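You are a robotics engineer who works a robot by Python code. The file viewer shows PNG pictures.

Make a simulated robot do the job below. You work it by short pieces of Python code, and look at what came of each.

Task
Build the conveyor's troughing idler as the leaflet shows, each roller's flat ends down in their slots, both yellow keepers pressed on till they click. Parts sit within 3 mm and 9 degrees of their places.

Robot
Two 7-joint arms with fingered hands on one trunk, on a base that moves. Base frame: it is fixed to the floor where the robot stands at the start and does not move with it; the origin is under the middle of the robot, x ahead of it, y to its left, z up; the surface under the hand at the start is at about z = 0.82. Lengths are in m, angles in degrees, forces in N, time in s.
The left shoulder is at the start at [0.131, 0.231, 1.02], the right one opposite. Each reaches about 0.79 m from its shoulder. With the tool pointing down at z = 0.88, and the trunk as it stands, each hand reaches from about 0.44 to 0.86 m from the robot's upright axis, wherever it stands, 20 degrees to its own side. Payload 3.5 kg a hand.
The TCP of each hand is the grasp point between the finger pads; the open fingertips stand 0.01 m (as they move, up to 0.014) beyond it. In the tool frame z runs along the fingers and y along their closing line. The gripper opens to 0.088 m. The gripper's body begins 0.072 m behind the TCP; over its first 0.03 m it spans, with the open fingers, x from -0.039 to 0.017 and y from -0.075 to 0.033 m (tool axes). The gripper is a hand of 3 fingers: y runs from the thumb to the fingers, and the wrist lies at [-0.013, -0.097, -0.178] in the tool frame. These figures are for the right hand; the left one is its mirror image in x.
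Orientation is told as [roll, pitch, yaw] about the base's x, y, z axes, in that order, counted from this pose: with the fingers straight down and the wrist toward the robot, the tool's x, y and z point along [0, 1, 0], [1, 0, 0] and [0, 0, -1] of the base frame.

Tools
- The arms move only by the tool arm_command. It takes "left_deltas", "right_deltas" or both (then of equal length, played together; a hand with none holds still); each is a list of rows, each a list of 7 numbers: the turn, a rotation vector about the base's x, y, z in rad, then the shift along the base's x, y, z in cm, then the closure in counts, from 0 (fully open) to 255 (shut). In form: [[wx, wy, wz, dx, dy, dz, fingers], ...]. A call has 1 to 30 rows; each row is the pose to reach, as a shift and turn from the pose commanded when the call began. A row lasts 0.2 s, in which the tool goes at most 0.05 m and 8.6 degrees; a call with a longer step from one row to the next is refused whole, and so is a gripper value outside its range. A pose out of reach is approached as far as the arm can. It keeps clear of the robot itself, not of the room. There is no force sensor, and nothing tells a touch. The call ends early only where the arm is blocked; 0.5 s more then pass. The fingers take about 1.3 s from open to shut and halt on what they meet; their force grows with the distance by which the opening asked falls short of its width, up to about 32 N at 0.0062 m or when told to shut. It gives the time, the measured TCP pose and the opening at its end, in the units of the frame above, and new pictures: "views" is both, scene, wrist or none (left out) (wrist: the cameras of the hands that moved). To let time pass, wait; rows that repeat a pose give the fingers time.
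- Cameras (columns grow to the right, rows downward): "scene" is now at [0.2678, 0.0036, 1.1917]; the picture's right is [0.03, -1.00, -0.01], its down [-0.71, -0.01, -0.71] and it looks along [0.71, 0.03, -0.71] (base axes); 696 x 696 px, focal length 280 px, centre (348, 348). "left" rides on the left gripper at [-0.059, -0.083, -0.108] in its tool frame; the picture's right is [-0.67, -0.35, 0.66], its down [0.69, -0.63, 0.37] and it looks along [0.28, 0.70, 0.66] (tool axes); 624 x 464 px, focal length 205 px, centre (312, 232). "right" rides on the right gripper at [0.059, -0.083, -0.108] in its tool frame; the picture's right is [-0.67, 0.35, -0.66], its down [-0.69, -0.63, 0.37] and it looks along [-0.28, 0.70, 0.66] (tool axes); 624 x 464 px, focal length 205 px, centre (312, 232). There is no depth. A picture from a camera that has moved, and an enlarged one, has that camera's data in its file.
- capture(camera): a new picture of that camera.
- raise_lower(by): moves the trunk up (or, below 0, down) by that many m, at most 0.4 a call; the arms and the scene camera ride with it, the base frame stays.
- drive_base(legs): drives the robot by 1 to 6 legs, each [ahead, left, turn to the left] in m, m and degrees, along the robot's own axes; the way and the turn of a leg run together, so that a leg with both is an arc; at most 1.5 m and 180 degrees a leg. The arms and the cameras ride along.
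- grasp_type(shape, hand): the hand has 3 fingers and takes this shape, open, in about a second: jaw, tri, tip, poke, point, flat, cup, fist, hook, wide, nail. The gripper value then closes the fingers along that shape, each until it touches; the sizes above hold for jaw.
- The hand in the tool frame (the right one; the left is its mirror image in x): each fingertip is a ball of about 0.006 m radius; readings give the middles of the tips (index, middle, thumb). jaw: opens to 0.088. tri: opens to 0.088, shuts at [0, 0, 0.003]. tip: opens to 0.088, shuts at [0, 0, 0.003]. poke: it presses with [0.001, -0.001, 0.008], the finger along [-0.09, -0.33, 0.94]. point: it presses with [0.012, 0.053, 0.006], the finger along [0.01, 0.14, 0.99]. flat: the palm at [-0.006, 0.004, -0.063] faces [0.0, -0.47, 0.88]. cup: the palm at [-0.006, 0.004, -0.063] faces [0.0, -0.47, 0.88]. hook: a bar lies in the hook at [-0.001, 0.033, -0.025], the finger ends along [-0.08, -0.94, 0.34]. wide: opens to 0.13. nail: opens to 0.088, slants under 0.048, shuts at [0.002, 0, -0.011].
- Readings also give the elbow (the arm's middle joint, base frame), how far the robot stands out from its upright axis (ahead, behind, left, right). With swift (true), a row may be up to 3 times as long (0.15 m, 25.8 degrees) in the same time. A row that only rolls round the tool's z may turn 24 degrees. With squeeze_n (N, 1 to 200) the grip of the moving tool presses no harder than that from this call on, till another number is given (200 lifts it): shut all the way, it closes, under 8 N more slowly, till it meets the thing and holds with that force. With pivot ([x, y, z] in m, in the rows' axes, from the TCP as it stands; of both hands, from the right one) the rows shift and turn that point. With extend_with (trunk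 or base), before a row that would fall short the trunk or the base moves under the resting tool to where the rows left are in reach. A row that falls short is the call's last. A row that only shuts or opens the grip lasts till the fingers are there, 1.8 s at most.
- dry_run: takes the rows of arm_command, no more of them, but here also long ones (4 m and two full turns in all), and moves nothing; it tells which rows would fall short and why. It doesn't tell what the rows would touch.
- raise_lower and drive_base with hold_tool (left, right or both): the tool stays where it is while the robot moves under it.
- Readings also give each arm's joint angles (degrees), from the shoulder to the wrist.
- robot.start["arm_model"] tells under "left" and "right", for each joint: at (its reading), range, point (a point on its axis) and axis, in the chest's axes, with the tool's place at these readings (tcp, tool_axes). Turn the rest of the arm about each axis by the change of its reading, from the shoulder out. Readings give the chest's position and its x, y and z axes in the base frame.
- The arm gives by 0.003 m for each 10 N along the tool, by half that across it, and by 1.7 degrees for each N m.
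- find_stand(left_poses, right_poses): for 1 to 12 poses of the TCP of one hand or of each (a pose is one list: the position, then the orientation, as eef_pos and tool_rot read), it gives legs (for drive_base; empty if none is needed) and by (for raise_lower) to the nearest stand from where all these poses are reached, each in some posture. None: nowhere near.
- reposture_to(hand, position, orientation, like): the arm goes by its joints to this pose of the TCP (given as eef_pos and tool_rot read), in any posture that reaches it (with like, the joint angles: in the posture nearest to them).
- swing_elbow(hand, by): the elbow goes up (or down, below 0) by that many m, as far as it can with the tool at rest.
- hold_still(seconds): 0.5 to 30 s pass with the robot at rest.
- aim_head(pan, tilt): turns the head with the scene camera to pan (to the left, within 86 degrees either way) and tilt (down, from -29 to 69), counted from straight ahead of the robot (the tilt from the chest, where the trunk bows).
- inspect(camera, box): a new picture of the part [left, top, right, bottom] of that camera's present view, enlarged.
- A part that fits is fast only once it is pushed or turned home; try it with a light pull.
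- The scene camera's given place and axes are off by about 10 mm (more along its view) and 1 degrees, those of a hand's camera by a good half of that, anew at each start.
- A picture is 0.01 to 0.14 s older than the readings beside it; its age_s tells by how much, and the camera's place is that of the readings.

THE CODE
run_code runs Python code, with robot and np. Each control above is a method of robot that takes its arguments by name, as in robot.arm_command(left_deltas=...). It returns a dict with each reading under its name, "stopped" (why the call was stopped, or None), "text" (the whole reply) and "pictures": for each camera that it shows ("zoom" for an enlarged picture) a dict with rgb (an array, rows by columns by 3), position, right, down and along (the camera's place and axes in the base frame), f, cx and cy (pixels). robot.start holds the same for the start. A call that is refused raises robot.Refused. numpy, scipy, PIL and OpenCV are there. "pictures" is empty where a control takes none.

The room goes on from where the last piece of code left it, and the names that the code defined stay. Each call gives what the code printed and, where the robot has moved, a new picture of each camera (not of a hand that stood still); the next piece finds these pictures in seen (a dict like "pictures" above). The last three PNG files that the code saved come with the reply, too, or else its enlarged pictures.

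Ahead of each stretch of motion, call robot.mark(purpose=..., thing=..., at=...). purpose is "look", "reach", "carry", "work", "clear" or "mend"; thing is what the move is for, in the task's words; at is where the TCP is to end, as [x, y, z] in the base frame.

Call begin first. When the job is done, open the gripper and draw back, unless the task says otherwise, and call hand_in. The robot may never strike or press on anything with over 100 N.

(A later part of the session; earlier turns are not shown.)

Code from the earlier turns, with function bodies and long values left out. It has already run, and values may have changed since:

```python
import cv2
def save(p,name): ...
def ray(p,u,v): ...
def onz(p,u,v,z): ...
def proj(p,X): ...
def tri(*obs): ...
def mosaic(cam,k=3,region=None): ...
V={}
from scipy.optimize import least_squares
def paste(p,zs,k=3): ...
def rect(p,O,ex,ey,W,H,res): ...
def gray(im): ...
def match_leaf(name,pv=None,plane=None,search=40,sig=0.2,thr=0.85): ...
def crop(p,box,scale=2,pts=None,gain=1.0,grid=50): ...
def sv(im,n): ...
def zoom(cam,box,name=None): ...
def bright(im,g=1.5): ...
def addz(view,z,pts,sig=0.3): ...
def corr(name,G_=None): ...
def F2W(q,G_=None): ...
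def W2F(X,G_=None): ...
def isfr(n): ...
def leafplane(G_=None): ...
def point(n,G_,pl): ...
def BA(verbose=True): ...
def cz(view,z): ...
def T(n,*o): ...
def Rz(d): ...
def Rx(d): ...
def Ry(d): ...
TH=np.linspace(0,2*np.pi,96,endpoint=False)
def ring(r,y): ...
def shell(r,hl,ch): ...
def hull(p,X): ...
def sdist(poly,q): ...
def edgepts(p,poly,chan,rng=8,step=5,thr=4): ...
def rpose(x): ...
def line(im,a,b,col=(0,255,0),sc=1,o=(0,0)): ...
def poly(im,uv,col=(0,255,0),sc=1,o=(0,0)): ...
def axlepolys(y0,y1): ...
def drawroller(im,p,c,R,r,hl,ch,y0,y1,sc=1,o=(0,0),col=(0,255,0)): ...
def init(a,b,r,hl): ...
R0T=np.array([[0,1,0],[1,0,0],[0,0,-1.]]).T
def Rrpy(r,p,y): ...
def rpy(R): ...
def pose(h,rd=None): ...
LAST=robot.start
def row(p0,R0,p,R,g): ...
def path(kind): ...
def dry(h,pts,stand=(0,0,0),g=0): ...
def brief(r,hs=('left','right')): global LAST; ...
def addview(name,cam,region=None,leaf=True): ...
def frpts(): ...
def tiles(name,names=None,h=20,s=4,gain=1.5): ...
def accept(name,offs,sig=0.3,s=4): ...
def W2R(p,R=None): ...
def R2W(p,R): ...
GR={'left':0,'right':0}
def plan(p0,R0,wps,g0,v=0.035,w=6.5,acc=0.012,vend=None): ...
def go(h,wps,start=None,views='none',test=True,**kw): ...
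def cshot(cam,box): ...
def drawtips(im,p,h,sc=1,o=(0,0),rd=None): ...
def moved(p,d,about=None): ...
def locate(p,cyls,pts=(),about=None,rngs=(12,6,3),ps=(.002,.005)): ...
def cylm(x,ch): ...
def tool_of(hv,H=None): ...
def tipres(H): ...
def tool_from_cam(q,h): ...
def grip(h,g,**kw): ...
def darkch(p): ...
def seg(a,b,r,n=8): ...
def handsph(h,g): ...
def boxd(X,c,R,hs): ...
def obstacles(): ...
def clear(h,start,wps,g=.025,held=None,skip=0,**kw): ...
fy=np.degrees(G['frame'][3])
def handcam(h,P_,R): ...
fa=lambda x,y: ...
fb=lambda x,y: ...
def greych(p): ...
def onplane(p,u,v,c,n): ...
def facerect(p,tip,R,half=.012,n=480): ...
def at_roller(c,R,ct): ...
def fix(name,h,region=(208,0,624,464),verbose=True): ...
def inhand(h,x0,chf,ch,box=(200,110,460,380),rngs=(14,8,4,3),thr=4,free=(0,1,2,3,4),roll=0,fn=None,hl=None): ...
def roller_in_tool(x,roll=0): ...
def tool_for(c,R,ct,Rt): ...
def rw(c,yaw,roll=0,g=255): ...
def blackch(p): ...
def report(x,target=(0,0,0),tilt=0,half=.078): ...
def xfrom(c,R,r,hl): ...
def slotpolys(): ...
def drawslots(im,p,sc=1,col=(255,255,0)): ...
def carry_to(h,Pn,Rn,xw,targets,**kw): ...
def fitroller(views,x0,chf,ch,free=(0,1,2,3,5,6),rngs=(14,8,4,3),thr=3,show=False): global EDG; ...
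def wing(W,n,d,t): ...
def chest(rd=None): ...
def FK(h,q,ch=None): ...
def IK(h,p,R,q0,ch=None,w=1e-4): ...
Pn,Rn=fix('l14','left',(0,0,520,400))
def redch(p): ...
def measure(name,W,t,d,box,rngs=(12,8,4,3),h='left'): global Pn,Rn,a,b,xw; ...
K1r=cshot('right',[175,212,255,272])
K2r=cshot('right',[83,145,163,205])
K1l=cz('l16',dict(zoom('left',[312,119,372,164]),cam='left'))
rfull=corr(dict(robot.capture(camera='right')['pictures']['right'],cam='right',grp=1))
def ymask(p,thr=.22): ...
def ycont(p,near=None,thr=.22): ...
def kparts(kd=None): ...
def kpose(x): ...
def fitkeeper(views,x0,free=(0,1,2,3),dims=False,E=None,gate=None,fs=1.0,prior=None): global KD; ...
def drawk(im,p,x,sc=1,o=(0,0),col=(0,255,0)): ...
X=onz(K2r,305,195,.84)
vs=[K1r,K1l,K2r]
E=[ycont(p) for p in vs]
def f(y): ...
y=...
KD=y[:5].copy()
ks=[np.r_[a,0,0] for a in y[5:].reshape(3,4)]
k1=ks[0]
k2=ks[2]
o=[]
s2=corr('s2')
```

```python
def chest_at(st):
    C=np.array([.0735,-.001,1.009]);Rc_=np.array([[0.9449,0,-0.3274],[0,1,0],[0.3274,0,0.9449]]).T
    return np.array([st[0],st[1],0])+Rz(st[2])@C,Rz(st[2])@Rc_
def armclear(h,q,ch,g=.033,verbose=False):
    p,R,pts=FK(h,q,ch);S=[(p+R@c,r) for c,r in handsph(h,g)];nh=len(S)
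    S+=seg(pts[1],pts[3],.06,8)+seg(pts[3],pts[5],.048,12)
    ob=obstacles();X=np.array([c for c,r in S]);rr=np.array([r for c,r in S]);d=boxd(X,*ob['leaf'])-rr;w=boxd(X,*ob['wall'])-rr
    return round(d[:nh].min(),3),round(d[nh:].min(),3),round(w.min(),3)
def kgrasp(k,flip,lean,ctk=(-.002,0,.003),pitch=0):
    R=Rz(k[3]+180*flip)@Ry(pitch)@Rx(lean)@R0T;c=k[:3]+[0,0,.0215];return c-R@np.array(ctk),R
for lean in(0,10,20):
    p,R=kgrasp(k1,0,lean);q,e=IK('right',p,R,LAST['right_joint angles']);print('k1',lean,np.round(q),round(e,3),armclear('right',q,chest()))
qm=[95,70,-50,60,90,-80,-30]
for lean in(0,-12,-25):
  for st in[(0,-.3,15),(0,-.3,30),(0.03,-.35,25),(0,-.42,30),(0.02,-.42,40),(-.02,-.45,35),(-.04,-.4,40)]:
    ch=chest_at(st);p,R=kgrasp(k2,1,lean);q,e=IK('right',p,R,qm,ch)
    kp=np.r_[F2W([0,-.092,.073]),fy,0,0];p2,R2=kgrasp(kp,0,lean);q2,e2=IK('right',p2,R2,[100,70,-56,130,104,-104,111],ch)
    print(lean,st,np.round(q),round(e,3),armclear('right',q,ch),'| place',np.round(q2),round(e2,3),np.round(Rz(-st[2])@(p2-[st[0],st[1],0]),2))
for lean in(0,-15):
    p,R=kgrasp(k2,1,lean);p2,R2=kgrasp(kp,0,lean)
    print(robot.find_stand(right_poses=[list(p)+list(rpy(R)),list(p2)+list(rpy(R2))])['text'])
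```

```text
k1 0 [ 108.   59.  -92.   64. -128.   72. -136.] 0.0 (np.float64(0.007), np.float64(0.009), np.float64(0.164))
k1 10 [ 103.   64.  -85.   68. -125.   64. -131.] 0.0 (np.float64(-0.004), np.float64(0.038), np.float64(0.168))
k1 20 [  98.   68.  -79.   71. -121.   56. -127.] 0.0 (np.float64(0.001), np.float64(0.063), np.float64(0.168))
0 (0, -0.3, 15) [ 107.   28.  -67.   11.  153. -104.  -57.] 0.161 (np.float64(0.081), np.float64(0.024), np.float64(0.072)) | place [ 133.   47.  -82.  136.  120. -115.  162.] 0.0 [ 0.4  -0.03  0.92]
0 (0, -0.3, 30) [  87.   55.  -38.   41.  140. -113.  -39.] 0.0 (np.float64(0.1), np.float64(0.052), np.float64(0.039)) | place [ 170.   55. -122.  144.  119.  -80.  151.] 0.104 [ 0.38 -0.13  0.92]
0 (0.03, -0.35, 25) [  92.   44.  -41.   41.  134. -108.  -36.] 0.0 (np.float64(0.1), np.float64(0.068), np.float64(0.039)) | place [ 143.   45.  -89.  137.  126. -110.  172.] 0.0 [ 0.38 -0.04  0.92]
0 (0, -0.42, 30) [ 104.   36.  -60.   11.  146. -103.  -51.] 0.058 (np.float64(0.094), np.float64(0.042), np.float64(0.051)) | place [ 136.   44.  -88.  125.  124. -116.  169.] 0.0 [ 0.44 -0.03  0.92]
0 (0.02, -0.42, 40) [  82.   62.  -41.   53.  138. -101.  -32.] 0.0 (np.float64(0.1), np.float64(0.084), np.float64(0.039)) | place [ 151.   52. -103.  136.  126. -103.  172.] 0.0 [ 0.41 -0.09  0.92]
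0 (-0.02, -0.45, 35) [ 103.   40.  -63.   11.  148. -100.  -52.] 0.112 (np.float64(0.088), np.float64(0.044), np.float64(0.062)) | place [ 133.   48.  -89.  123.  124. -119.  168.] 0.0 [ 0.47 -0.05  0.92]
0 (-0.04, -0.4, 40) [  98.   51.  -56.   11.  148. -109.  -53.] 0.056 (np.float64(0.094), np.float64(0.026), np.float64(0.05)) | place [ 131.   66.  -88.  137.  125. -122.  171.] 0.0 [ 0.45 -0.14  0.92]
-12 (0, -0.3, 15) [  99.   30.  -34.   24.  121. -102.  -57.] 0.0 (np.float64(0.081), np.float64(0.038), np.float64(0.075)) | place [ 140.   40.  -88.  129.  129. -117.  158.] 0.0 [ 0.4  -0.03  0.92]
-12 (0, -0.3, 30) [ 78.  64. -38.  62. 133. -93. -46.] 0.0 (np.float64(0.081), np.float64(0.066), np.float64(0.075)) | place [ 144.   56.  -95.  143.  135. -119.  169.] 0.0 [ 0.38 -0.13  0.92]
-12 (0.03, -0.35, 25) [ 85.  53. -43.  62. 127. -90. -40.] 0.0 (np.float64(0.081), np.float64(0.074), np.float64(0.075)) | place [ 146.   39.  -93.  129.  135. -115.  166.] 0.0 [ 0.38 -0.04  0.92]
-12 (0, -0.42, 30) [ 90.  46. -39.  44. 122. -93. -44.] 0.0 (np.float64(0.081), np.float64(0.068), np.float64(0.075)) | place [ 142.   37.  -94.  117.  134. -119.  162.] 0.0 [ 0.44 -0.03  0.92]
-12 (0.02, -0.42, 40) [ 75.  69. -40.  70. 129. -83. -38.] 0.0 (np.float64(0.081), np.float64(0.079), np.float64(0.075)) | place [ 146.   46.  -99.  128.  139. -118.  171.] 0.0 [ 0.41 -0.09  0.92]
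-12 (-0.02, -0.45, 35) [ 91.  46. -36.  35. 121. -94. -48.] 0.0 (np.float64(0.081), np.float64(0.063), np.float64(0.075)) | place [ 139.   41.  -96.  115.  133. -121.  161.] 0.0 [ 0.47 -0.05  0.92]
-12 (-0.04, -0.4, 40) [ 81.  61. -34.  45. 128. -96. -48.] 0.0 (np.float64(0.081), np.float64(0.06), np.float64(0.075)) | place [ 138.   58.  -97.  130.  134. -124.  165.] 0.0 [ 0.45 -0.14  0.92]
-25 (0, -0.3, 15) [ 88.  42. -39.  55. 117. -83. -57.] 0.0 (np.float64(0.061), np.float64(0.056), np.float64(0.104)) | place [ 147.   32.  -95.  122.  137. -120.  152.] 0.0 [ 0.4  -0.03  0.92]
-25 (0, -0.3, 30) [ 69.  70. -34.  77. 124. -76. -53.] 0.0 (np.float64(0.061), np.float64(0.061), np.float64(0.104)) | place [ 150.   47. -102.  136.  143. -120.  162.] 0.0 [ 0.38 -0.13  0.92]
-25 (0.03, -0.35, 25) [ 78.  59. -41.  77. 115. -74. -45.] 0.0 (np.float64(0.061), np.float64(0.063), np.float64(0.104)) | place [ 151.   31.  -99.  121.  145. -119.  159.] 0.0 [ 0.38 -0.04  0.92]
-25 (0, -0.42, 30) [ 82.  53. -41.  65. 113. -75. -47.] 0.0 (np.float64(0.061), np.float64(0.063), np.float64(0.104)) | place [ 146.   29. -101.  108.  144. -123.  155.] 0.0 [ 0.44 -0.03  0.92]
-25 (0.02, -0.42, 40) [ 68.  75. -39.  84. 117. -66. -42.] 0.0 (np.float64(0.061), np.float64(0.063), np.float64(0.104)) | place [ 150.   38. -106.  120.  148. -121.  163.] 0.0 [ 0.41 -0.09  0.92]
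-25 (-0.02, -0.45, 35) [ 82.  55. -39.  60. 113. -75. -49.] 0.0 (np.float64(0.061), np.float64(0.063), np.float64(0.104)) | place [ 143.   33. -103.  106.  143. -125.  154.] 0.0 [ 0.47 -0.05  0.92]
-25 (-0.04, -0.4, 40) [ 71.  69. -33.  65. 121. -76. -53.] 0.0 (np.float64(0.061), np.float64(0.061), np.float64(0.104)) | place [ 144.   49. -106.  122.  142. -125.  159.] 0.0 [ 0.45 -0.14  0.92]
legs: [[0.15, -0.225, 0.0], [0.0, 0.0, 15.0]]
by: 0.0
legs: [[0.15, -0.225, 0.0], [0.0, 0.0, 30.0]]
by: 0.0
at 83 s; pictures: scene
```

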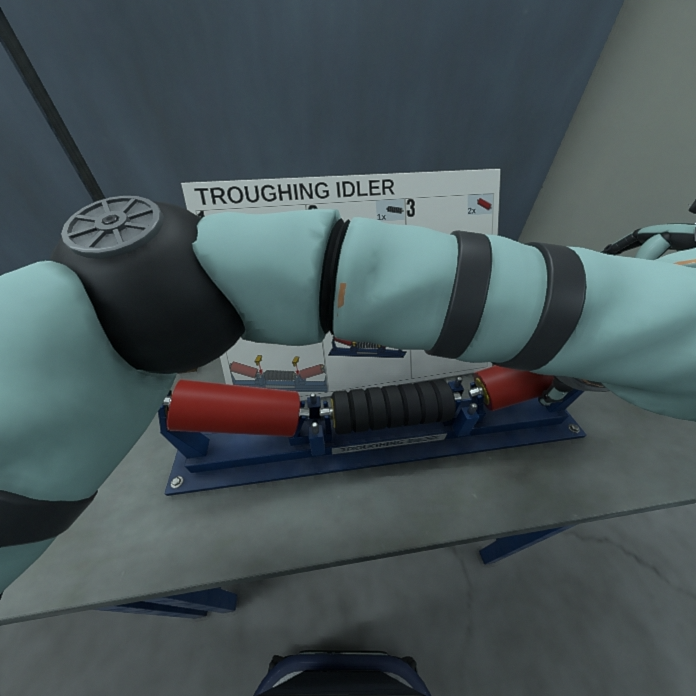

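```python
kpR=np.r_[F2W([0,-.092,.0733]),fy,0,0];kpL=np.r_[F2W([0,.092,.0733]),fy,0,0]
base_now=np.array(LAST['robot x, y, heading'])
def rel_now(p,R,st):
    Q=Rz(base_now[2]-st[2]);return Q@(p-[st[0],st[1],0])+[base_now[0],base_now[1],0],Q@R
for lean in(0,-8):
  for st in[(0.02,-.36,28),(0.04,-.33,25),(0.0,-.36,35)]:
    ch=chest_at(st);print(lean,st);PS=[]
    for nm,k in(('k1',k1),('k2',k2),('R',kpR),('L',kpL)):
        p,R=kgrasp(k,1,lean);q,e=IK('right',p,R,[90,60,-45,60,135,-110,-50],ch);q2,e2=IK('right',p,R,[90,60,-45,60,-120,110,50],ch)
        print('  ',nm,np.round(q),round(e,3),[float(v) for v in armclear('right',q,ch)],np.round(FK('right',q,ch)[2][3],2),'|',np.round(q2),round(e2,3),[float(v) for v in armclear('right',q2,ch)])
        a_,b_=rel_now(p,R,st);PS.append(list(a_)+list(rpy(b_)))
    print('  ',robot.find_stand(right_poses=PS)['text'].replace('\n',' '))
```

```text
0 (0.02, -0.36, 28)
   k1 [  76.   68.  -39.   70.  164. -137.  -49.] 0.141 [0.095, 0.126, 0.091] [ 0.53 -0.61  0.98] | [  85.   70.  -56.   65. -108.  135.   24.] 0.0 [0.096, 0.134, 0.076]
   k2 [  92.   48.  -46.   40.  139. -105.  -38.] 0.0 [0.1, 0.067, 0.039] [ 0.55 -0.48  0.99] | [  91.   46.  -39.   40. -116.  109.   74.] 0.0 [0.1, 0.066, 0.039]
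   R [  99.   50.  -56.  111.  164. -111.  -36.] 0.109 [0.072, 0.062, 0.291] [ 0.55 -0.48  1.02] | [  93.   43.  -45.  106. -100.  129.   66.] 0.0 [0.071, 0.043, 0.292]
   L [ 108.   11.  -50.   61.  164. -135.  -30.] 0.0 [0.061, 0.055, 0.32] [ 0.47 -0.29  1.01] | [ 110.   13.  -55.   61. -109.  130.   52.] 0.0 [0.061, 0.059, 0.32]
   legs: [[0.15, 0.0, 0.0]] by: 0.1
0 (0.04, -0.33, 25)
   k1 [  76.   70.  -42.   76.  164. -133.  -51.] 0.154 [0.095, 0.125, 0.093] [ 0.53 -0.61  0.98] | [  83.   71.  -54.   70. -107.  134.   26.] 0.0 [0.096, 0.134, 0.076]
   k2 [  90.   51.  -47.   51.  140. -103.  -35.] 0.0 [0.1, 0.077, 0.039] [ 0.56 -0.5   0.98] | [  87.   48.  -37.   51. -116.  109.   79.] 0.0 [0.1, 0.076, 0.039]
   R [ 100.   51.  -57.  116.  164. -108.  -36.] 0.102 [0.072, 0.056, 0.278] [ 0.56 -0.48  1.03] | [ 92.  42. -44. 112. -98. 127.  70.] 0.0 [0.071, 0.034, 0.278]
   L [ 109.   13.  -55.   70.  164. -126.  -32.] 0.0 [0.061, 0.034, 0.319] [ 0.49 -0.29  1.02] | [ 108.   13.  -53.   70. -108.  128.   58.] 0.0 [0.061, 0.032, 0.32]
   legs: [[0.15, 0.0, 0.0]] by: 0.1
0 (0.0, -0.36, 35)
   k1 [  65.   77.  -31.   71.  164. -136.  -52.] 0.186 [0.095, 0.123, 0.096] [ 0.52 -0.6   0.98] | [  79.   79.  -54.   64. -106.  136.   20.] 0.0 [0.096, 0.132, 0.076]
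   k2 [  87.   58.  -44.   43.  142. -106.  -39.] 0.0 [0.1, 0.064, 0.039] [ 0.55 -0.48  0.99] | [  85.   57.  -37.   43. -114.  110.   73.] 0.0 [0.1, 0.064, 0.039]
   R [  96.   64.  -56.  117.  164. -108.  -39.] 0.128 [0.072, 0.068, 0.296] [ 0.55 -0.49  1.03] | [ 87.  55. -41. 111. -97. 129.  66.] 0.0 [0.071, 0.043, 0.293]
   L [ 101.   22.  -46.   71.  164. -136.  -24.] 0.012 [0.062, 0.032, 0.321] [ 0.48 -0.29  0.99] | [ 105.   25.  -53.   71. -109.  130.   56.] 0.0 [0.061, 0.038, 0.32]
   legs: [[0.15, -0.075, 0.0]] by: 0.1
-8 (0.02, -0.36, 28)
   k1 [  71.   68.  -31.   71.  164. -136.  -53.] 0.04 [0.096, 0.143, 0.095] [ 0.53 -0.62  0.96] | [  78.   72.  -47.   70. -104.  128.   26.] 0.0 [0.096, 0.145, 0.091]
   k2 [ 87.  54. -44.  55. 132. -94. -40.] 0.0 [0.089, 0.074, 0.064] [ 0.55 -0.52  0.98] | [  83.   50.  -33.   55. -117.  101.   81.] 0.0 [0.089, 0.074, 0.064]
   R [  95.   52.  -50.  112.  164. -111.  -40.] 0.031 [0.07, 0.058, 0.292] [ 0.55 -0.5   1.01] | [ 88.  46. -41. 111. -98. 123.  66.] 0.0 [0.067, 0.046, 0.294]
   L [ 108.   18.  -55.   70.  159. -118.  -43.] 0.0 [0.057, 0.044, 0.32] [ 0.49 -0.32  1.02] | [ 105.   16.  -50.   69. -108.  123.   56.] 0.0 [0.057, 0.039, 0.32]
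   legs: [[0.15, 0.0, 0.0]] by: 0.1
-8 (0.04, -0.33, 25)
   k1 [  70.   70.  -33.   77.  164. -133.  -55.] 0.058 [0.096, 0.141, 0.097] [ 0.53 -0.62  0.97] | [  76.   74.  -46.   75. -103.  127.   28.] 0.0 [0.096, 0.145, 0.091]
   k2 [ 85.  56. -44.  63. 132. -93. -38.] 0.0 [0.089, 0.078, 0.064] [ 0.56 -0.53  0.97] | [  81.   51.  -32.   63. -117.  101.   84.] 0.0 [0.089, 0.077, 0.064]
   R [  96.   52.  -51.  117.  164. -108.  -40.] 0.029 [0.07, 0.054, 0.28] [ 0.56 -0.49  1.01] | [ 88.  45. -40. 116. -97. 122.  69.] 0.0 [0.067, 0.039, 0.281]
   L [ 107.   19.  -56.   78.  158. -114.  -42.] 0.0 [0.057, 0.023, 0.306] [ 0.51 -0.32  1.01] | [ 104.   16.  -49.   77. -108.  121.   62.] 0.0 [0.057, 0.015, 0.31]
   legs: [[0.15, 0.0, 0.0]] by: 0.1
-8 (0.0, -0.36, 35)
   k1 [  59.   76.  -21.   72.  164. -136.  -55.] 0.09 [0.096, 0.139, 0.101] [ 0.51 -0.61  0.96] | [ 71.  82. -44.  69. -99. 127.  22.] 0.0 [0.096, 0.145, 0.091]
   k2 [ 81.  64. -41.  57. 135. -94. -42.] 0.0 [0.089, 0.072, 0.064] [ 0.54 -0.51  0.98] | [  77.   60.  -30.   57. -114.  101.   80.] 0.0 [0.089, 0.072, 0.064]
   R [  90.   65.  -48.  118.  164. -107.  -43.] 0.064 [0.072, 0.065, 0.298] [ 0.54 -0.5   1.01] | [ 82.  57. -36. 115. -95. 123.  65.] 0.0 [0.067, 0.048, 0.297]
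   L [ 104.   31.  -55.   78.  159. -116.  -42.] 0.0 [0.057, 0.03, 0.315] [ 0.5  -0.32  1.01] | [ 100.   28.  -48.   78. -108.  123.   59.] 0.0 [0.057, 0.023, 0.319]
   legs: [[0.15, 0.0, 0.0]] by: 0.1
at 83 s; pictures: scene
```

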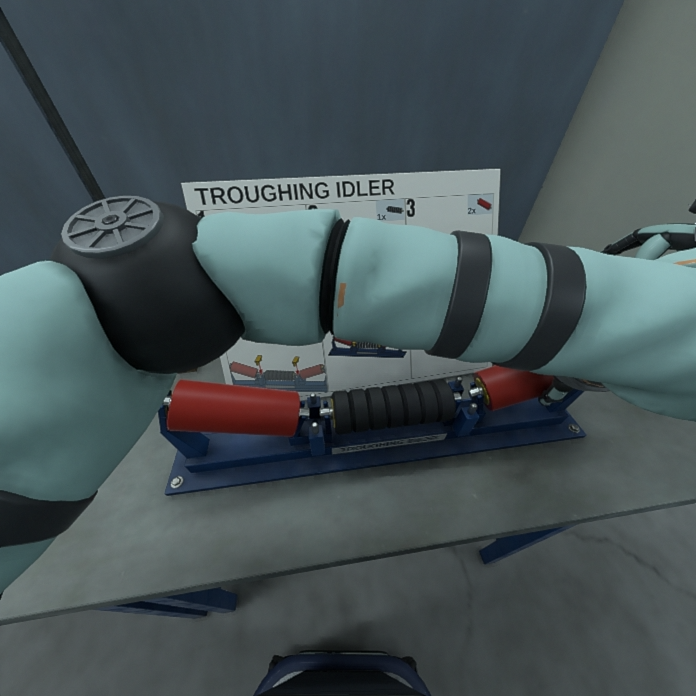

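```python
def ask(p,R,st):
    a_,b_=rel_now(p,R,st);return robot.find_stand(right_poses=[list(a_)+list(rpy(b_))])['text'].replace('\n',' ')
for st in[(0.02,-.36,28),(0.05,-.36,32)]:
  for lean in(0,-10):
    for nm,k in(('k1',k1),('k2',k2),('R',kpR),('L',kpL)):
        print(st,lean,nm,ask(*kgrasp(k,1,lean),st))
```

```text
(0.02, -0.36, 28) 0 k1 legs: [[0.075, 0.0, 0.0]] by: 0.0
(0.02, -0.36, 28) 0 k2 legs: [[0.15, 0.0, 0.0]] by: 0.0
(0.02, -0.36, 28) 0 R legs: [] by: 0.1
(0.02, -0.36, 28) 0 L legs: [[0.0, 0.0, 15.0]] by: 0.0
(0.02, -0.36, 28) -10 k1 legs: [[0.075, 0.0, 0.0]] by: 0.0
(0.02, -0.36, 28) -10 k2 legs: [[0.075, 0.0, 0.0]] by: 0.0
(0.02, -0.36, 28) -10 R legs: [] by: 0.1
(0.02, -0.36, 28) -10 L legs: [[0.0, 0.075, 0.0]] by: 0.0
(0.05, -0.36, 32) 0 k1 legs: [[0.075, 0.0, 0.0]] by: 0.0
(0.05, -0.36, 32) 0 k2 legs: [[0.075, 0.0, 0.0]] by: 0.0
(0.05, -0.36, 32) 0 R legs: [] by: 0.1
(0.05, -0.36, 32) 0 L legs: [[0.0, 0.075, 0.0]] by: 0.0
(0.05, -0.36, 32) -10 k1 legs: [] by: 0.0
(0.05, -0.36, 32) -10 k2 legs: [[0.075, 0.0, 0.0]] by: 0.0
(0.05, -0.36, 32) -10 R legs: [] by: 0.1
(0.05, -0.36, 32) -10 L legs: [[0.0, 0.075, 0.0]] by: 0.0
at 83 s; pictures: scene
```

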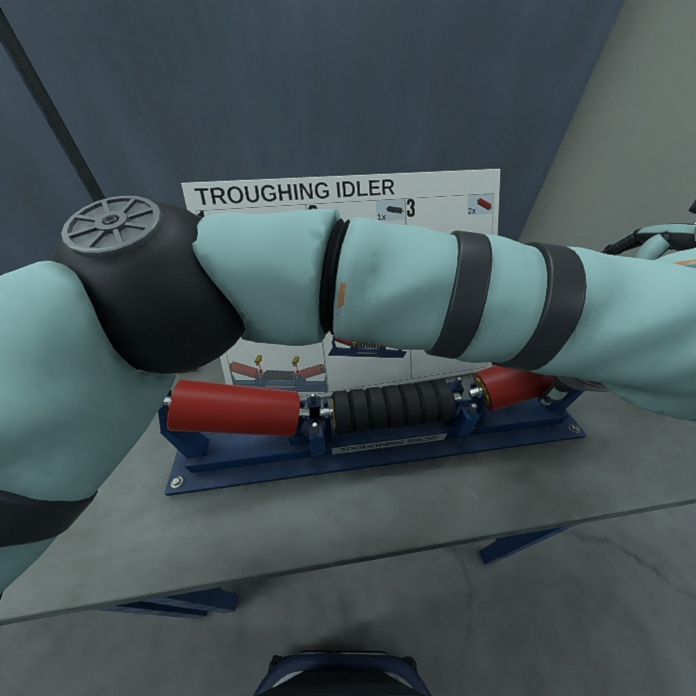

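```python
wps=[(Pn-Rn[:,2]*.055,Rn,55),(np.array([.40,-.2,1.015]),Rrpy(-8,0,6),40),(np.array([.385,.02,1.035]),Rrpy(0,0,-8),20),(np.array([.345,.23,1.05]),Rrpy(0,0,-30),0)]
clear('left',(Pn,Rn),wps,g=.035)
robot.mark(purpose='clear',thing='right wing roller',at=list(wps[-1][0]))
r=grip('left',55)
r=go('left',wps,start=(Pn,Rn),v=.042,acc=.009,vend=.009);brief(r)
```

```text
51 {'outerR': (np.float64(0.045), 0, 8), 'innerR': (np.float64(0.042), 0, 17)}
t 84.6 stopped None base [-0.071, -0.0766, -0.5] chest [-0.0006, -0.0817, 1.0111]
left [0.4089, -0.3096, 0.9113] [-14.2, 0.0, 8.1] gap 0.0672 q [127.5, 7.3, -76.4, 80.1, 98.7, -105.5, 148.2] elbow [0.3205, 0.0247, 1.0932]
[[-0.0062, 0.0399, 0.0034], [0.0081, 0.0398, 0.0032], [0.0, -0.0409, 0.0021]]
rows 18
t 88.8 stopped None base [-0.071, -0.0766, -0.5] chest [-0.001, -0.0781, 1.0094]
left [0.3457, 0.2276, 1.0501] [-0.3, -0.1, -29.8] gap 0.0846 q [83.1, 125.1, -32.7, 123.1, 150.0, -79.1, 27.6] elbow [0.0271, 0.4248, 1.1418]
t 88.8 stopped None base [-0.071, -0.0766, -0.5] chest [-0.001, -0.0781, 1.0094]
left [0.3457, 0.2276, 1.0501] [-0.3, -0.1, -29.8] gap 0.0846 q [83.1, 125.1, -32.7, 123.1, 150.0, -79.1, 27.6] elbow [0.0271, 0.4248, 1.1418]
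right [0.5965, -0.4919, 0.9481] [25.1, 0.1, -18.1] gap 0.0878 q [98.6, 91.8, -72.8, 80.3, -94.4, 59.0, -156.8] elbow [0.1894, -0.5753, 1.0788]
at 89 s; pictures: scene, left
```

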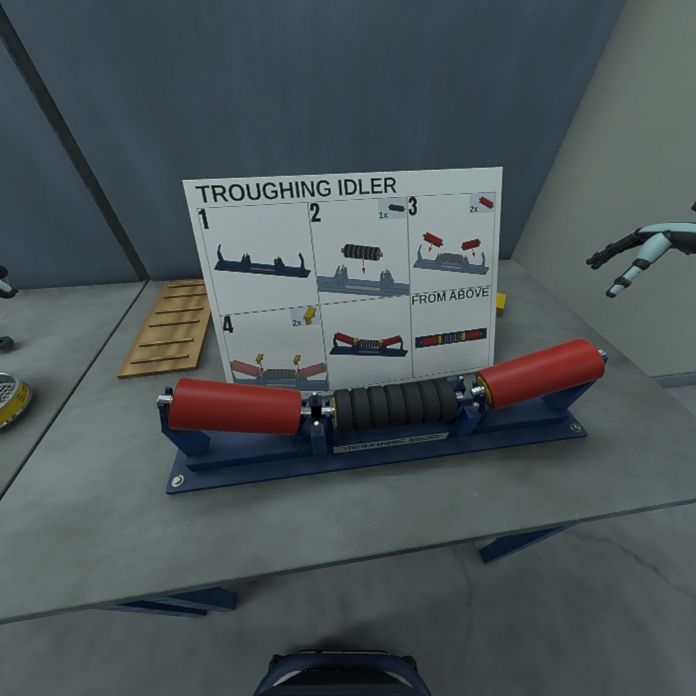

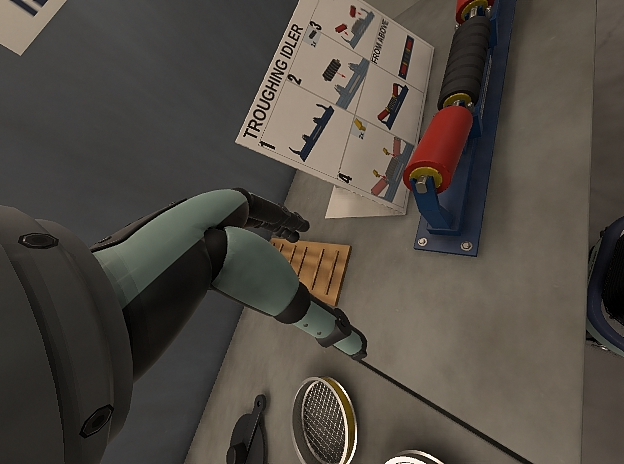

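```python
fix('s6','scene',(140,160,630,500));p=corr('s6')
im=crop(p,[440,980,1860,1400],1.0,gain=1.6,grid=0)
drawroller(im,p,F2W([0,0,.0762]),Rz(fy),.025,.07,.003,.074,.085,1,(440,980));drawroller(im,p,F2W([0,.1708,.1043]),Rz(fy)@Rx(20),.025,.06,.001,.064,.075,1,(440,980));drawroller(im,p,F2W([0,-.1708,.1043]),Rz(fy)@Rx(-20),.025,.06,.001,.064,.075,1,(440,980));sv(im,'a.png')
ob=obstacles()['leaf'];S=handsph('right',.036);C=np.array([c for c,r in S]);rr=np.array([r for c,r in S])
for ph_ in(0,5,10):
    print(ph_,[ (l,float(np.round((boxd(p_+C@R.T,*ob)-rr)[-1],3)),float(np.round((boxd(p_+C@R.T,*ob)-rr)[:-1].min(),3))) for l in(0,10,20,30,40) for p_,R in[kgrasp(k1,0,l,pitch=ph_)]])
Pr,Rr=R2W(*pose('right'))
def dryrel(seq,st,pre=()):
    p0,R0_=pose('right');rows=[]
    for p,R in list(pre)+[rel_now(p,R,st) for p,R in seq]: rows.append(row(p0,R0_,p,R,40))
    return robot.dry_run(right_deltas=rows)['text'].split('\n')[0][:260]
spin=[(np.array([.56,-.5,1.0]),Rrpy(0,0,y)) for y in(-50,-90,-130,-170,-210,-236)]
print(dryrel([],None,spin))
```

```text
s6 69 67
scene dv [ 0.5    -0.2598  0.2585] [ 0.0188 -0.0012 -0.0088]
0 [(0, 0.01, 0.007), (10, -0.004, 0.034), (20, 0.001, 0.056), (30, 0.018, 0.074), (40, 0.037, 0.089)]
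5 [(0, 0.014, 0.013), (10, 0.003, 0.04), (20, 0.009, 0.062), (30, 0.026, 0.08), (40, 0.044, 0.094)]
10 [(0, 0.019, 0.02), (10, 0.011, 0.047), (20, 0.018, 0.069), (30, 0.033, 0.086), (40, 0.051, 0.099)]
right hand would fall short: row 4, 5, 6 (row 4: joint 3, 6 at its end (1 is at the shoulder); short by 0.002 m and 39.0 degrees; no clear posture reaches the last pose from here; it does with the base 0.2 m ahead and 0.0 to the left; with extend_with the robo
at 89 s; pictures: scene, a.png
```

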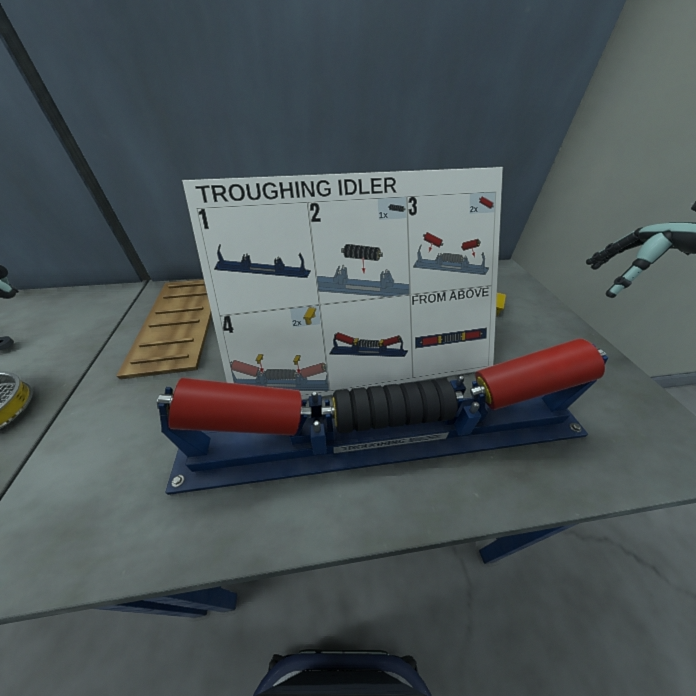

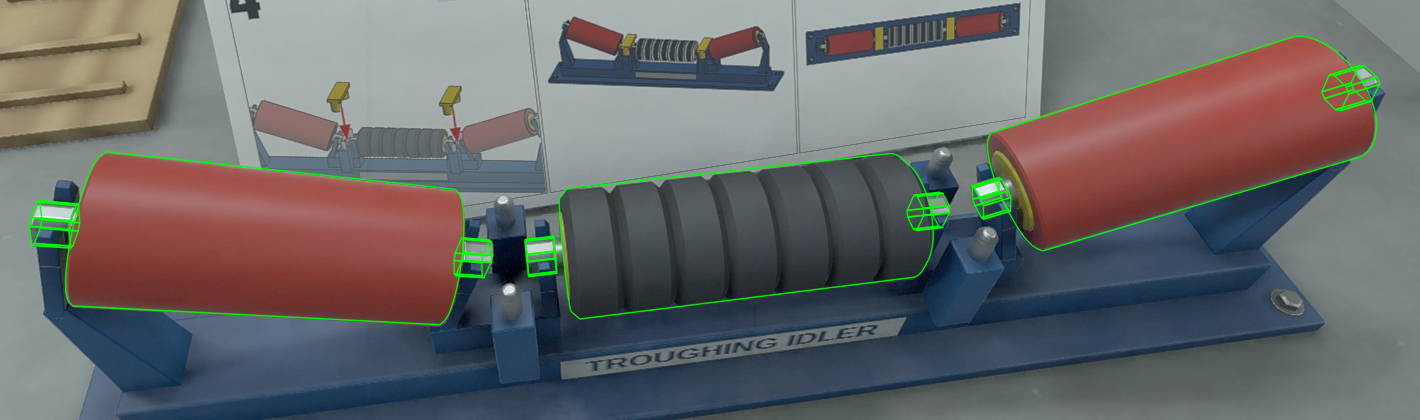

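```python
LEAN=33
def kgrip(k,flip,lean,lat=.0035,hgt=.0198):
    "thumb tip at lateral lat, height hgt on the keeper's end"
    Rk=Rz(k[3]+180*flip);R=Rk@Rx(lean)@R0T;return k[:3]+Rk@[0,lat,hgt]-R@[0,0,.003],R
k1[:2]=[.6767,-.396];k1[2]=.8203
pg,Rg=kgrip(k1,0,LEAN);pre=pg-Rg[:,2]*.04
pL,RL=kgrip(kpL,0,LEAN)
wps=[(pre,Rg,48)]
clear('right',(Pr,Rr),wps+[(pg,Rg,48)],g=.036)
seq=[(pre,Rg),(pg,Rg),(pg+[-.01,-.035,.05],Rg),(np.array([.56,-.46,.97]),Rrpy(LEAN,0,-20)),(np.array([.43,-.36,1.02]),Rrpy(LEAN,0,-5)),(np.array([.385,-.15,1.0]),RL),(pL+[0,0,.04],RL),(pL,RL),(pL-[0,0,.01],RL),(pL+[0,0,.04],Rrpy(10,0,fy)),(pL,Rrpy(0,0,fy))]
p0,R0_=W2R(Pr,Rr);t=robot.dry_run(right_deltas=[row(p0,R0_,*W2R(p,R),48) for p,R in seq])['text'];print(t)
clear('right',(pg,Rg),[s+(0,) for s in seq[2:8]],g=.029)
if 'every row' in t:
    robot.mark(purpose='reach',thing='yellow keeper (near one)',at=list(pg))
    r=go('right',wps,start=(Pr,Rr),v=.028,acc=.008,vend=.006);print(pre)
```

```text
15 {'leaf': (np.float64(0.023), 14, 33), 'table': (np.float64(0.007), 14, 17)}
every row is in reach
right fingertips at the last pose, as now bent (base frame): [[0.419, -0.032, 0.912], [0.423, -0.045, 0.911], [0.322, -0.051, 0.913]]
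64 {'leaf': (np.float64(0.031), 0, 33), 'table': (np.float64(0.017), 0, 17), 'beam': (np.float64(0.051), 63, 17), 'innerL': (np.float64(-0.001), 63, 0), 'outerR': (np.float64(0.045), 26, 0)}
rows 8
t 91.5 stopped None base [-0.071, -0.0766, -0.5] chest [-0.0006, -0.0778, 1.0094]
right [0.6711, -0.4144, 0.8751] [32.7, -0.1, -26.1] gap 0.0716 q [94.0, 75.8, -74.4, 74.9, -107.0, 45.2, -128.0] elbow [0.2565, -0.5385, 1.0393]
[ 0.6679 -0.4139  0.8762]
at 92 s; pictures: scene, right
```

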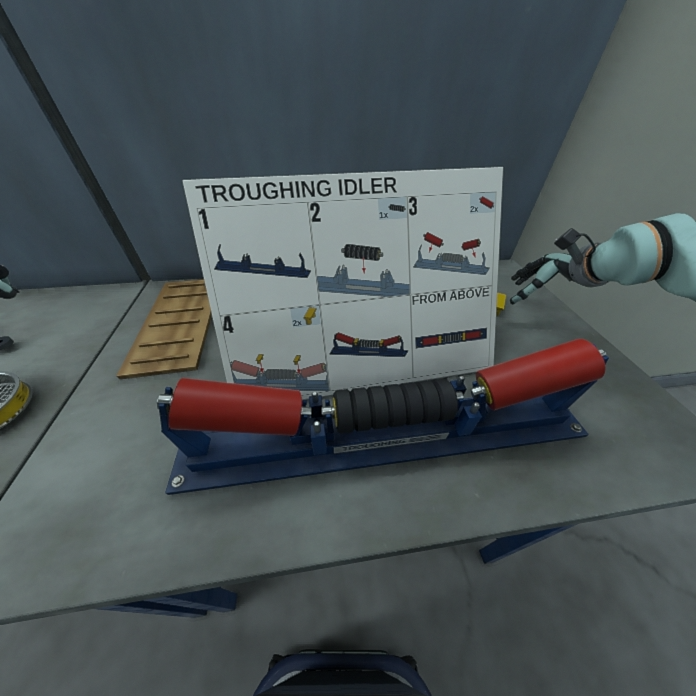

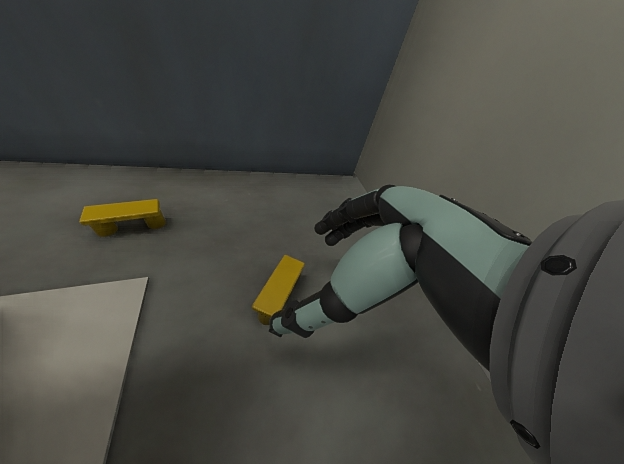

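```python
def hview(h,box,P_,R):
    z=zoom(h,box);hc=handcam(h,P_,R);q=dict(z,cam=h);q.update({k:hc[k] for k in('position','right','down','along')});return q
Pt,Rn=R2W(*pose('right'))
a=hview('right',[228,245,332,335],Pt,Rn);a2=hview('right',[70,178,174,256],Pt,Rn)
ka=fitkeeper([a],k1,free=(0,1,2,3));kb=fitkeeper([a2],k2,free=(0,1,2,3))
im=crop(a,[0,0,700,700],1.2,gain=1.3,grid=0);drawk(im,a,ka,1.2);drawtips(im,a,'right',1.2);sv(im,'a.png')
b=cz('s6',dict(zoom('scene',[485,205,625,345]),cam='scene'))
im=crop(b,[0,0,700,700],1.2,gain=1.5,grid=0);drawk(im,b,k1,1.2);drawtips(im,b,'right',1.2)
for c,r_ in handsph('right',.036)[-4:]:
    X=Pt+Rn@c;u=proj(b,X)*1.2;cv2.circle(im,(int(u[0]),int(u[1])),int(1.2*r_*b['f']/((X-b['position'])@b['along'])),(0,255,255),1)
sv(im,'b.png')
```

```text
keeper [  0.6746  -0.3958   0.8208 -26.3735   0.       0.    ] dims [27.8 10.3  5.5  7.9 18.7] med [np.float64(0.3)] [282]
keeper [  0.7479  -0.2481   0.8208 -70.2297   0.       0.    ] dims [27.8 10.3  5.5  7.9 18.7] med [np.float64(0.29)] [435]
at 92 s; pictures: a.png, b.png
```

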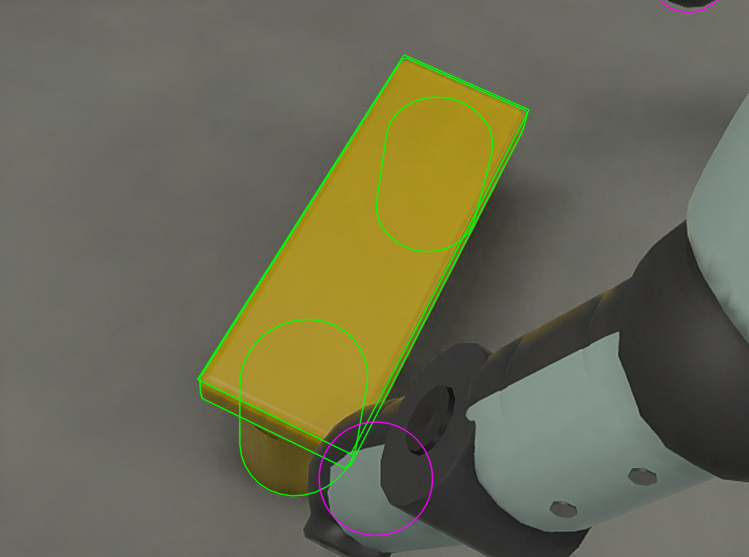

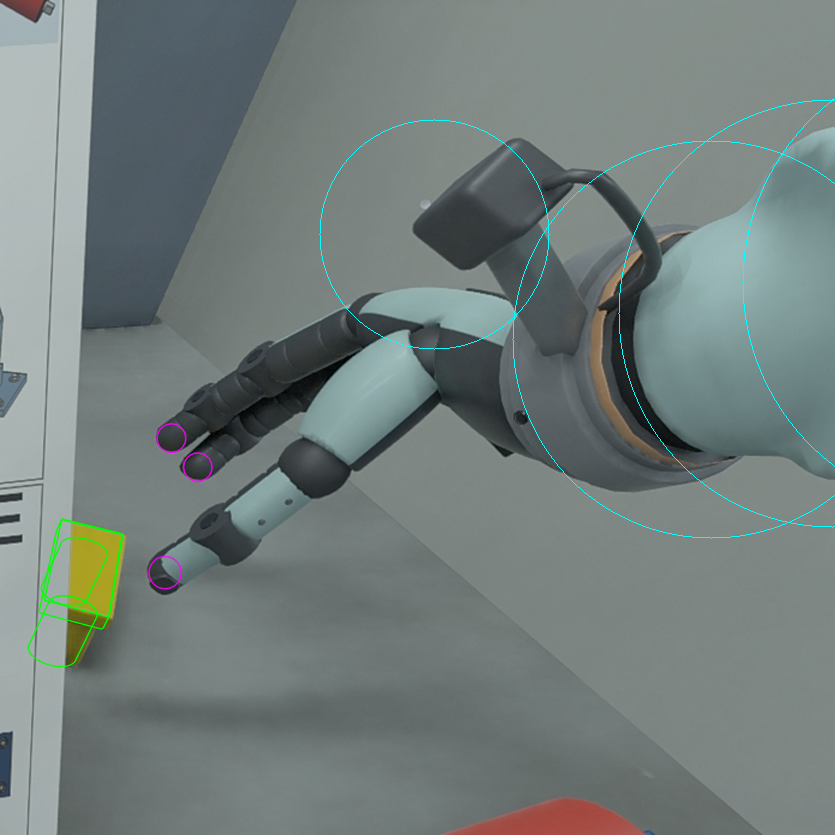

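```python
pg,Rg=kgrip(ka,0,LEAN)
r=go('right',[(pg,Rg,48)],start=(Pt,Rn),v=.016,acc=.005);print(pg)
Pt,Rn=R2W(*pose('right'))
def keeper_rel(k0,box=(250,205,380,335),free=(0,1,2,3),fn='a.png',E=None):
    global a
    a=hview('right',box,Pt,Rn);k=fitkeeper([a],k0,free=free,fs=.7)
    c,R=kpose(k)
    for n,t in zip(('index','middle','thumb'),LAST['right_fingertips']): print(n,np.round(R.T@(Pt+Rn@t-c)*1e3,1),end='  ')
    print();im=crop(a,[0,0,700,700],1.4,gain=1.4,grid=0);drawk(im,a,k,1.4);drawtips(im,a,'right',1.4);sv(im,fn);return k
ka=keeper_rel(ka)
```

```text
rows 5
t 93.0 stopped None base [-0.071, -0.0766, -0.5] chest [-0.0009, -0.0784, 1.0109]
right [0.675, -0.3947, 0.8415] [33.1, 0.2, -25.9] gap 0.0716 q [92.7, 72.6, -77.2, 74.8, -110.0, 40.6, -121.3] elbow [0.2649, -0.5302, 1.0279]
[ 0.6754 -0.3941  0.8431]
keeper [  0.672   -0.3953   0.8231 -26.1386   0.       0.    ] dims [27.8 10.3  5.5  7.9 18.7] med [np.float64(0.47)] [206]
index [43.   7.7 18.7]  middle [42.3 -4.  10.6]  thumb [-41.4   3.3  16.4]
at 93 s; pictures: scene, right, a.png
```

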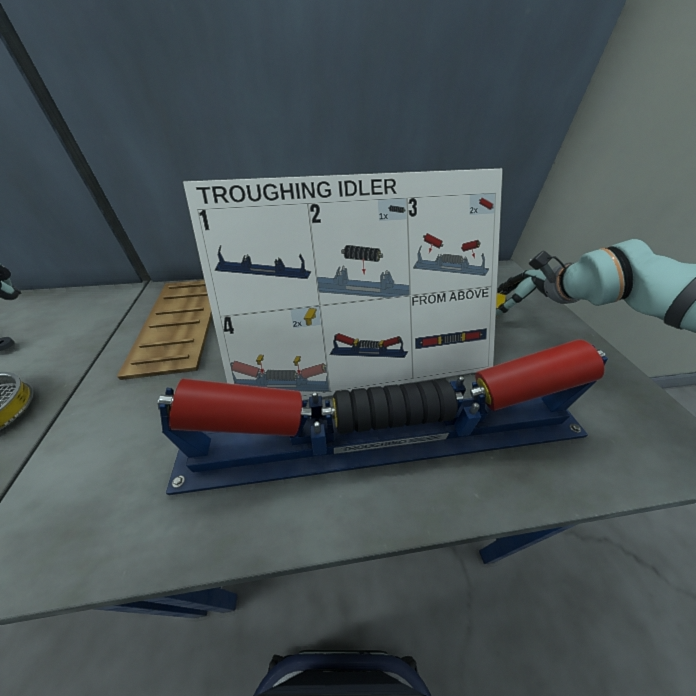

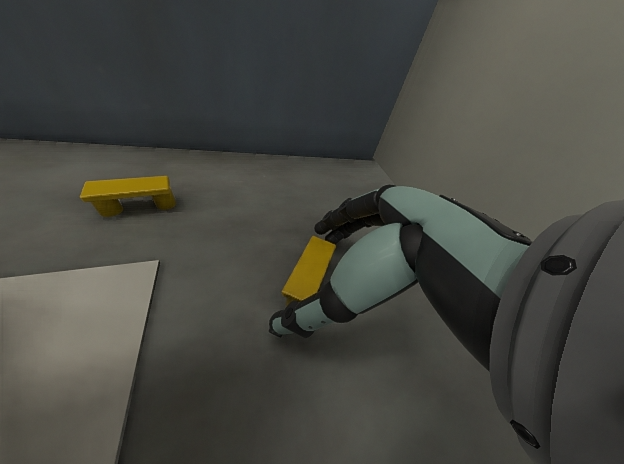

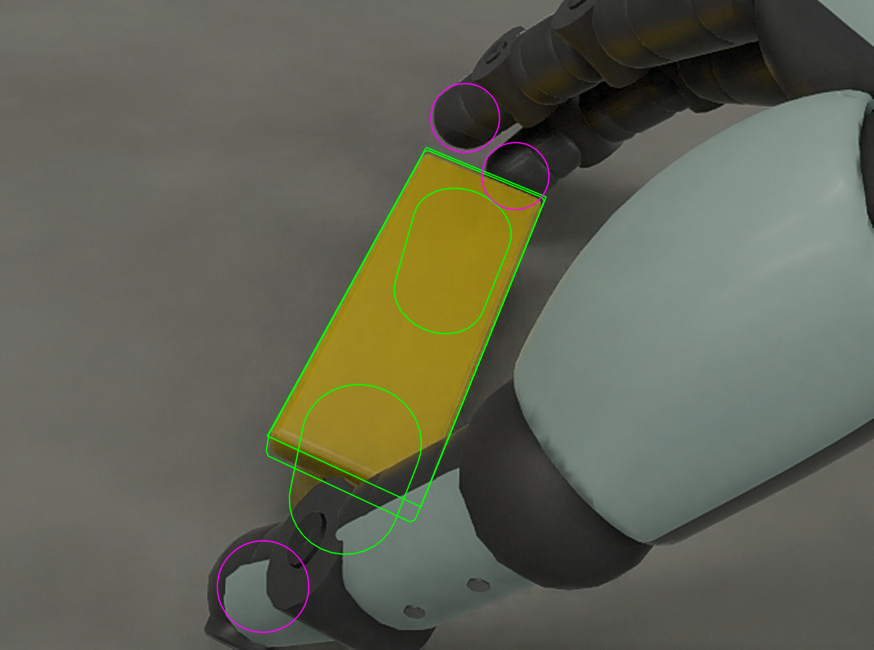

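```python
a2=hview('right',[70,158,184,236],Pt,Rn);kb=fitkeeper([a2],k2,free=(0,1,2,3))
E_=ycont(a);c,R=kpose(ka)
# leave out the outline where the thumb hides the keeper
occ=(E_[:,0]>215)&(E_[:,1]>295)|(E_[:,1]>335)
ka2=fitkeeper([a],ka,free=(0,1,2,3),E=[E_[~occ]],fs=.7)
fix('s7','scene',(140,160,630,500));b=cz('s7',dict(zoom('scene',[485,262,555,332]),cam='scene'))
im=crop(b,[0,0,700,700],1.0,gain=1.5,grid=0);drawk(im,b,k1,1.0);drawtips(im,b,'right',1.0);sv(im,'b.png')
```

```text
keeper [  0.7465  -0.2477   0.8207 -70.0051   0.       0.    ] dims [27.8 10.3  5.5  7.9 18.7] med [np.float64(0.35)] [465]
keeper [  0.6716  -0.3951   0.8234 -26.1204   0.       0.    ] dims [27.8 10.3  5.5  7.9 18.7] med [np.float64(0.31)] [155]
s7 69 67
scene dv [ 0.4757 -0.1971  0.2255] [ 0.0166 -0.0038 -0.0108]
at 93 s; pictures: b.png
```

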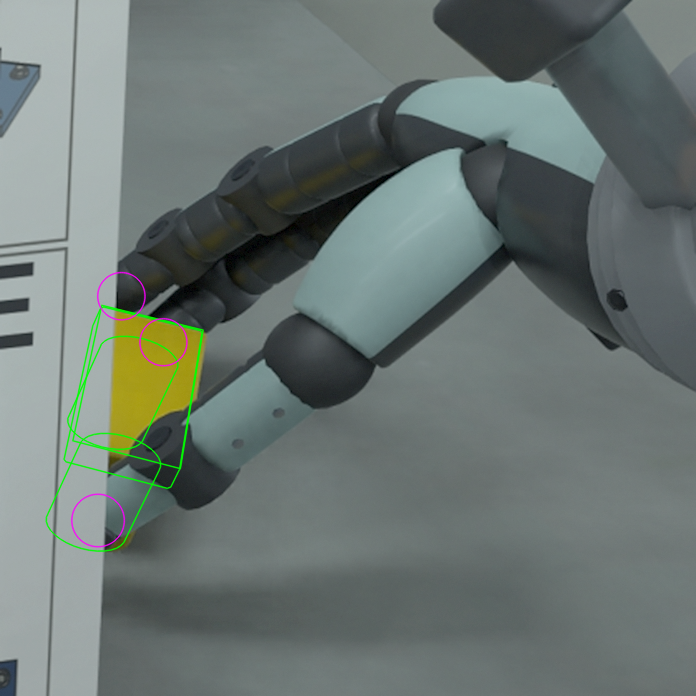

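```python
k0=ka.copy();k0[2]=.8210;ka=keeper_rel(k0,free=(0,1,3))
c,R=kpose(ka);th=R.T@(Pt+Rn@LAST['right_fingertips'][2]-c);mid=R.T@(Pt-c)
d=R@np.clip([-mid[0],.0032-th[1],.0198-th[2]],-.002,.002)*100;print(d)
GR['right']=48
r=robot.arm_command(right_deltas=[[0,0,0,*d,56],[0,0,0,*d,64],[0,0,0,*d,255]],squeeze_n=10,views='none');GR['right']=255;brief(r,('right',));print(r['right_fingertips'])
robot.mark(purpose='carry',thing='yellow keeper to the left pins',at=list(pL))
r=robot.arm_command(right_deltas=[[0,0,0,0,-.05,.3,255],[0,0,0,-.1,-.3,.9,255],[0,0,0,-.2,-.6,1.4,255]],views='none');brief(r,('right',));print(r['right_fingertips'])
Pt,Rn=R2W(*pose('right'));k0=ka.copy();k0[:3]+=[-.002,-.006,.014];kh=keeper_rel(k0,free=(0,1,2,3))
b=cz('s7',dict(zoom('scene',[485,255,555,325]),cam='scene'));sv(crop(b,[0,0,700,700],1.0,gain=1.5,grid=0),'b.png')
```

```text
keeper [  0.6736  -0.3957   0.821  -26.2503   0.       0.    ] dims [27.8 10.3  5.5  7.9 18.7] med [np.float64(0.99)] [207]
index [41.3  7.5 20.7]  middle [40.7 -4.2 12.7]  thumb [-43.1   2.9  18.5]  
[0.0527 0.0043 0.13  ]
t 94.6 stopped None base [-0.071, -0.0766, -0.5] chest [-0.001, -0.0784, 1.0109]
right [0.6762, -0.3951, 0.8434] [33.1, 0.1, -26.1] gap 0.055 q [92.9, 72.6, -77.1, 74.6, -109.8, 40.8, -121.7] elbow [0.2646, -0.5312, 1.0284]
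[[0.0054, 0.0308, 0.0044], [-0.0099, 0.0295, 0.0036], [-0.0008, -0.0358, 0.0031]]
t 95.5 stopped None base [-0.071, -0.0766, -0.5] chest [-0.0012, -0.0785, 1.011]
right [0.6745, -0.4019, 0.8577] [33.1, 0.1, -26.1] gap 0.0507 q [93.8, 74.0, -76.7, 74.8, -108.1, 42.3, -124.1] elbow [0.2607, -0.5325, 1.0334]
[[0.005, 0.03, 0.0036], [-0.0099, 0.0295, 0.0036], [-0.0001, -0.0343, 0.0032]]
keeper [  0.6694  -0.4016   0.8373 -25.2926   0.       0.    ] dims [27.8 10.3  5.5  7.9 18.7] med [np.float64(0.37)] [198]
index [33.6  8.  20.1]  middle [32.9 -4.5 11.9]  thumb [-30.8   4.4  17.7]
at 96 s; pictures: scene, right, a.png, b.png
```

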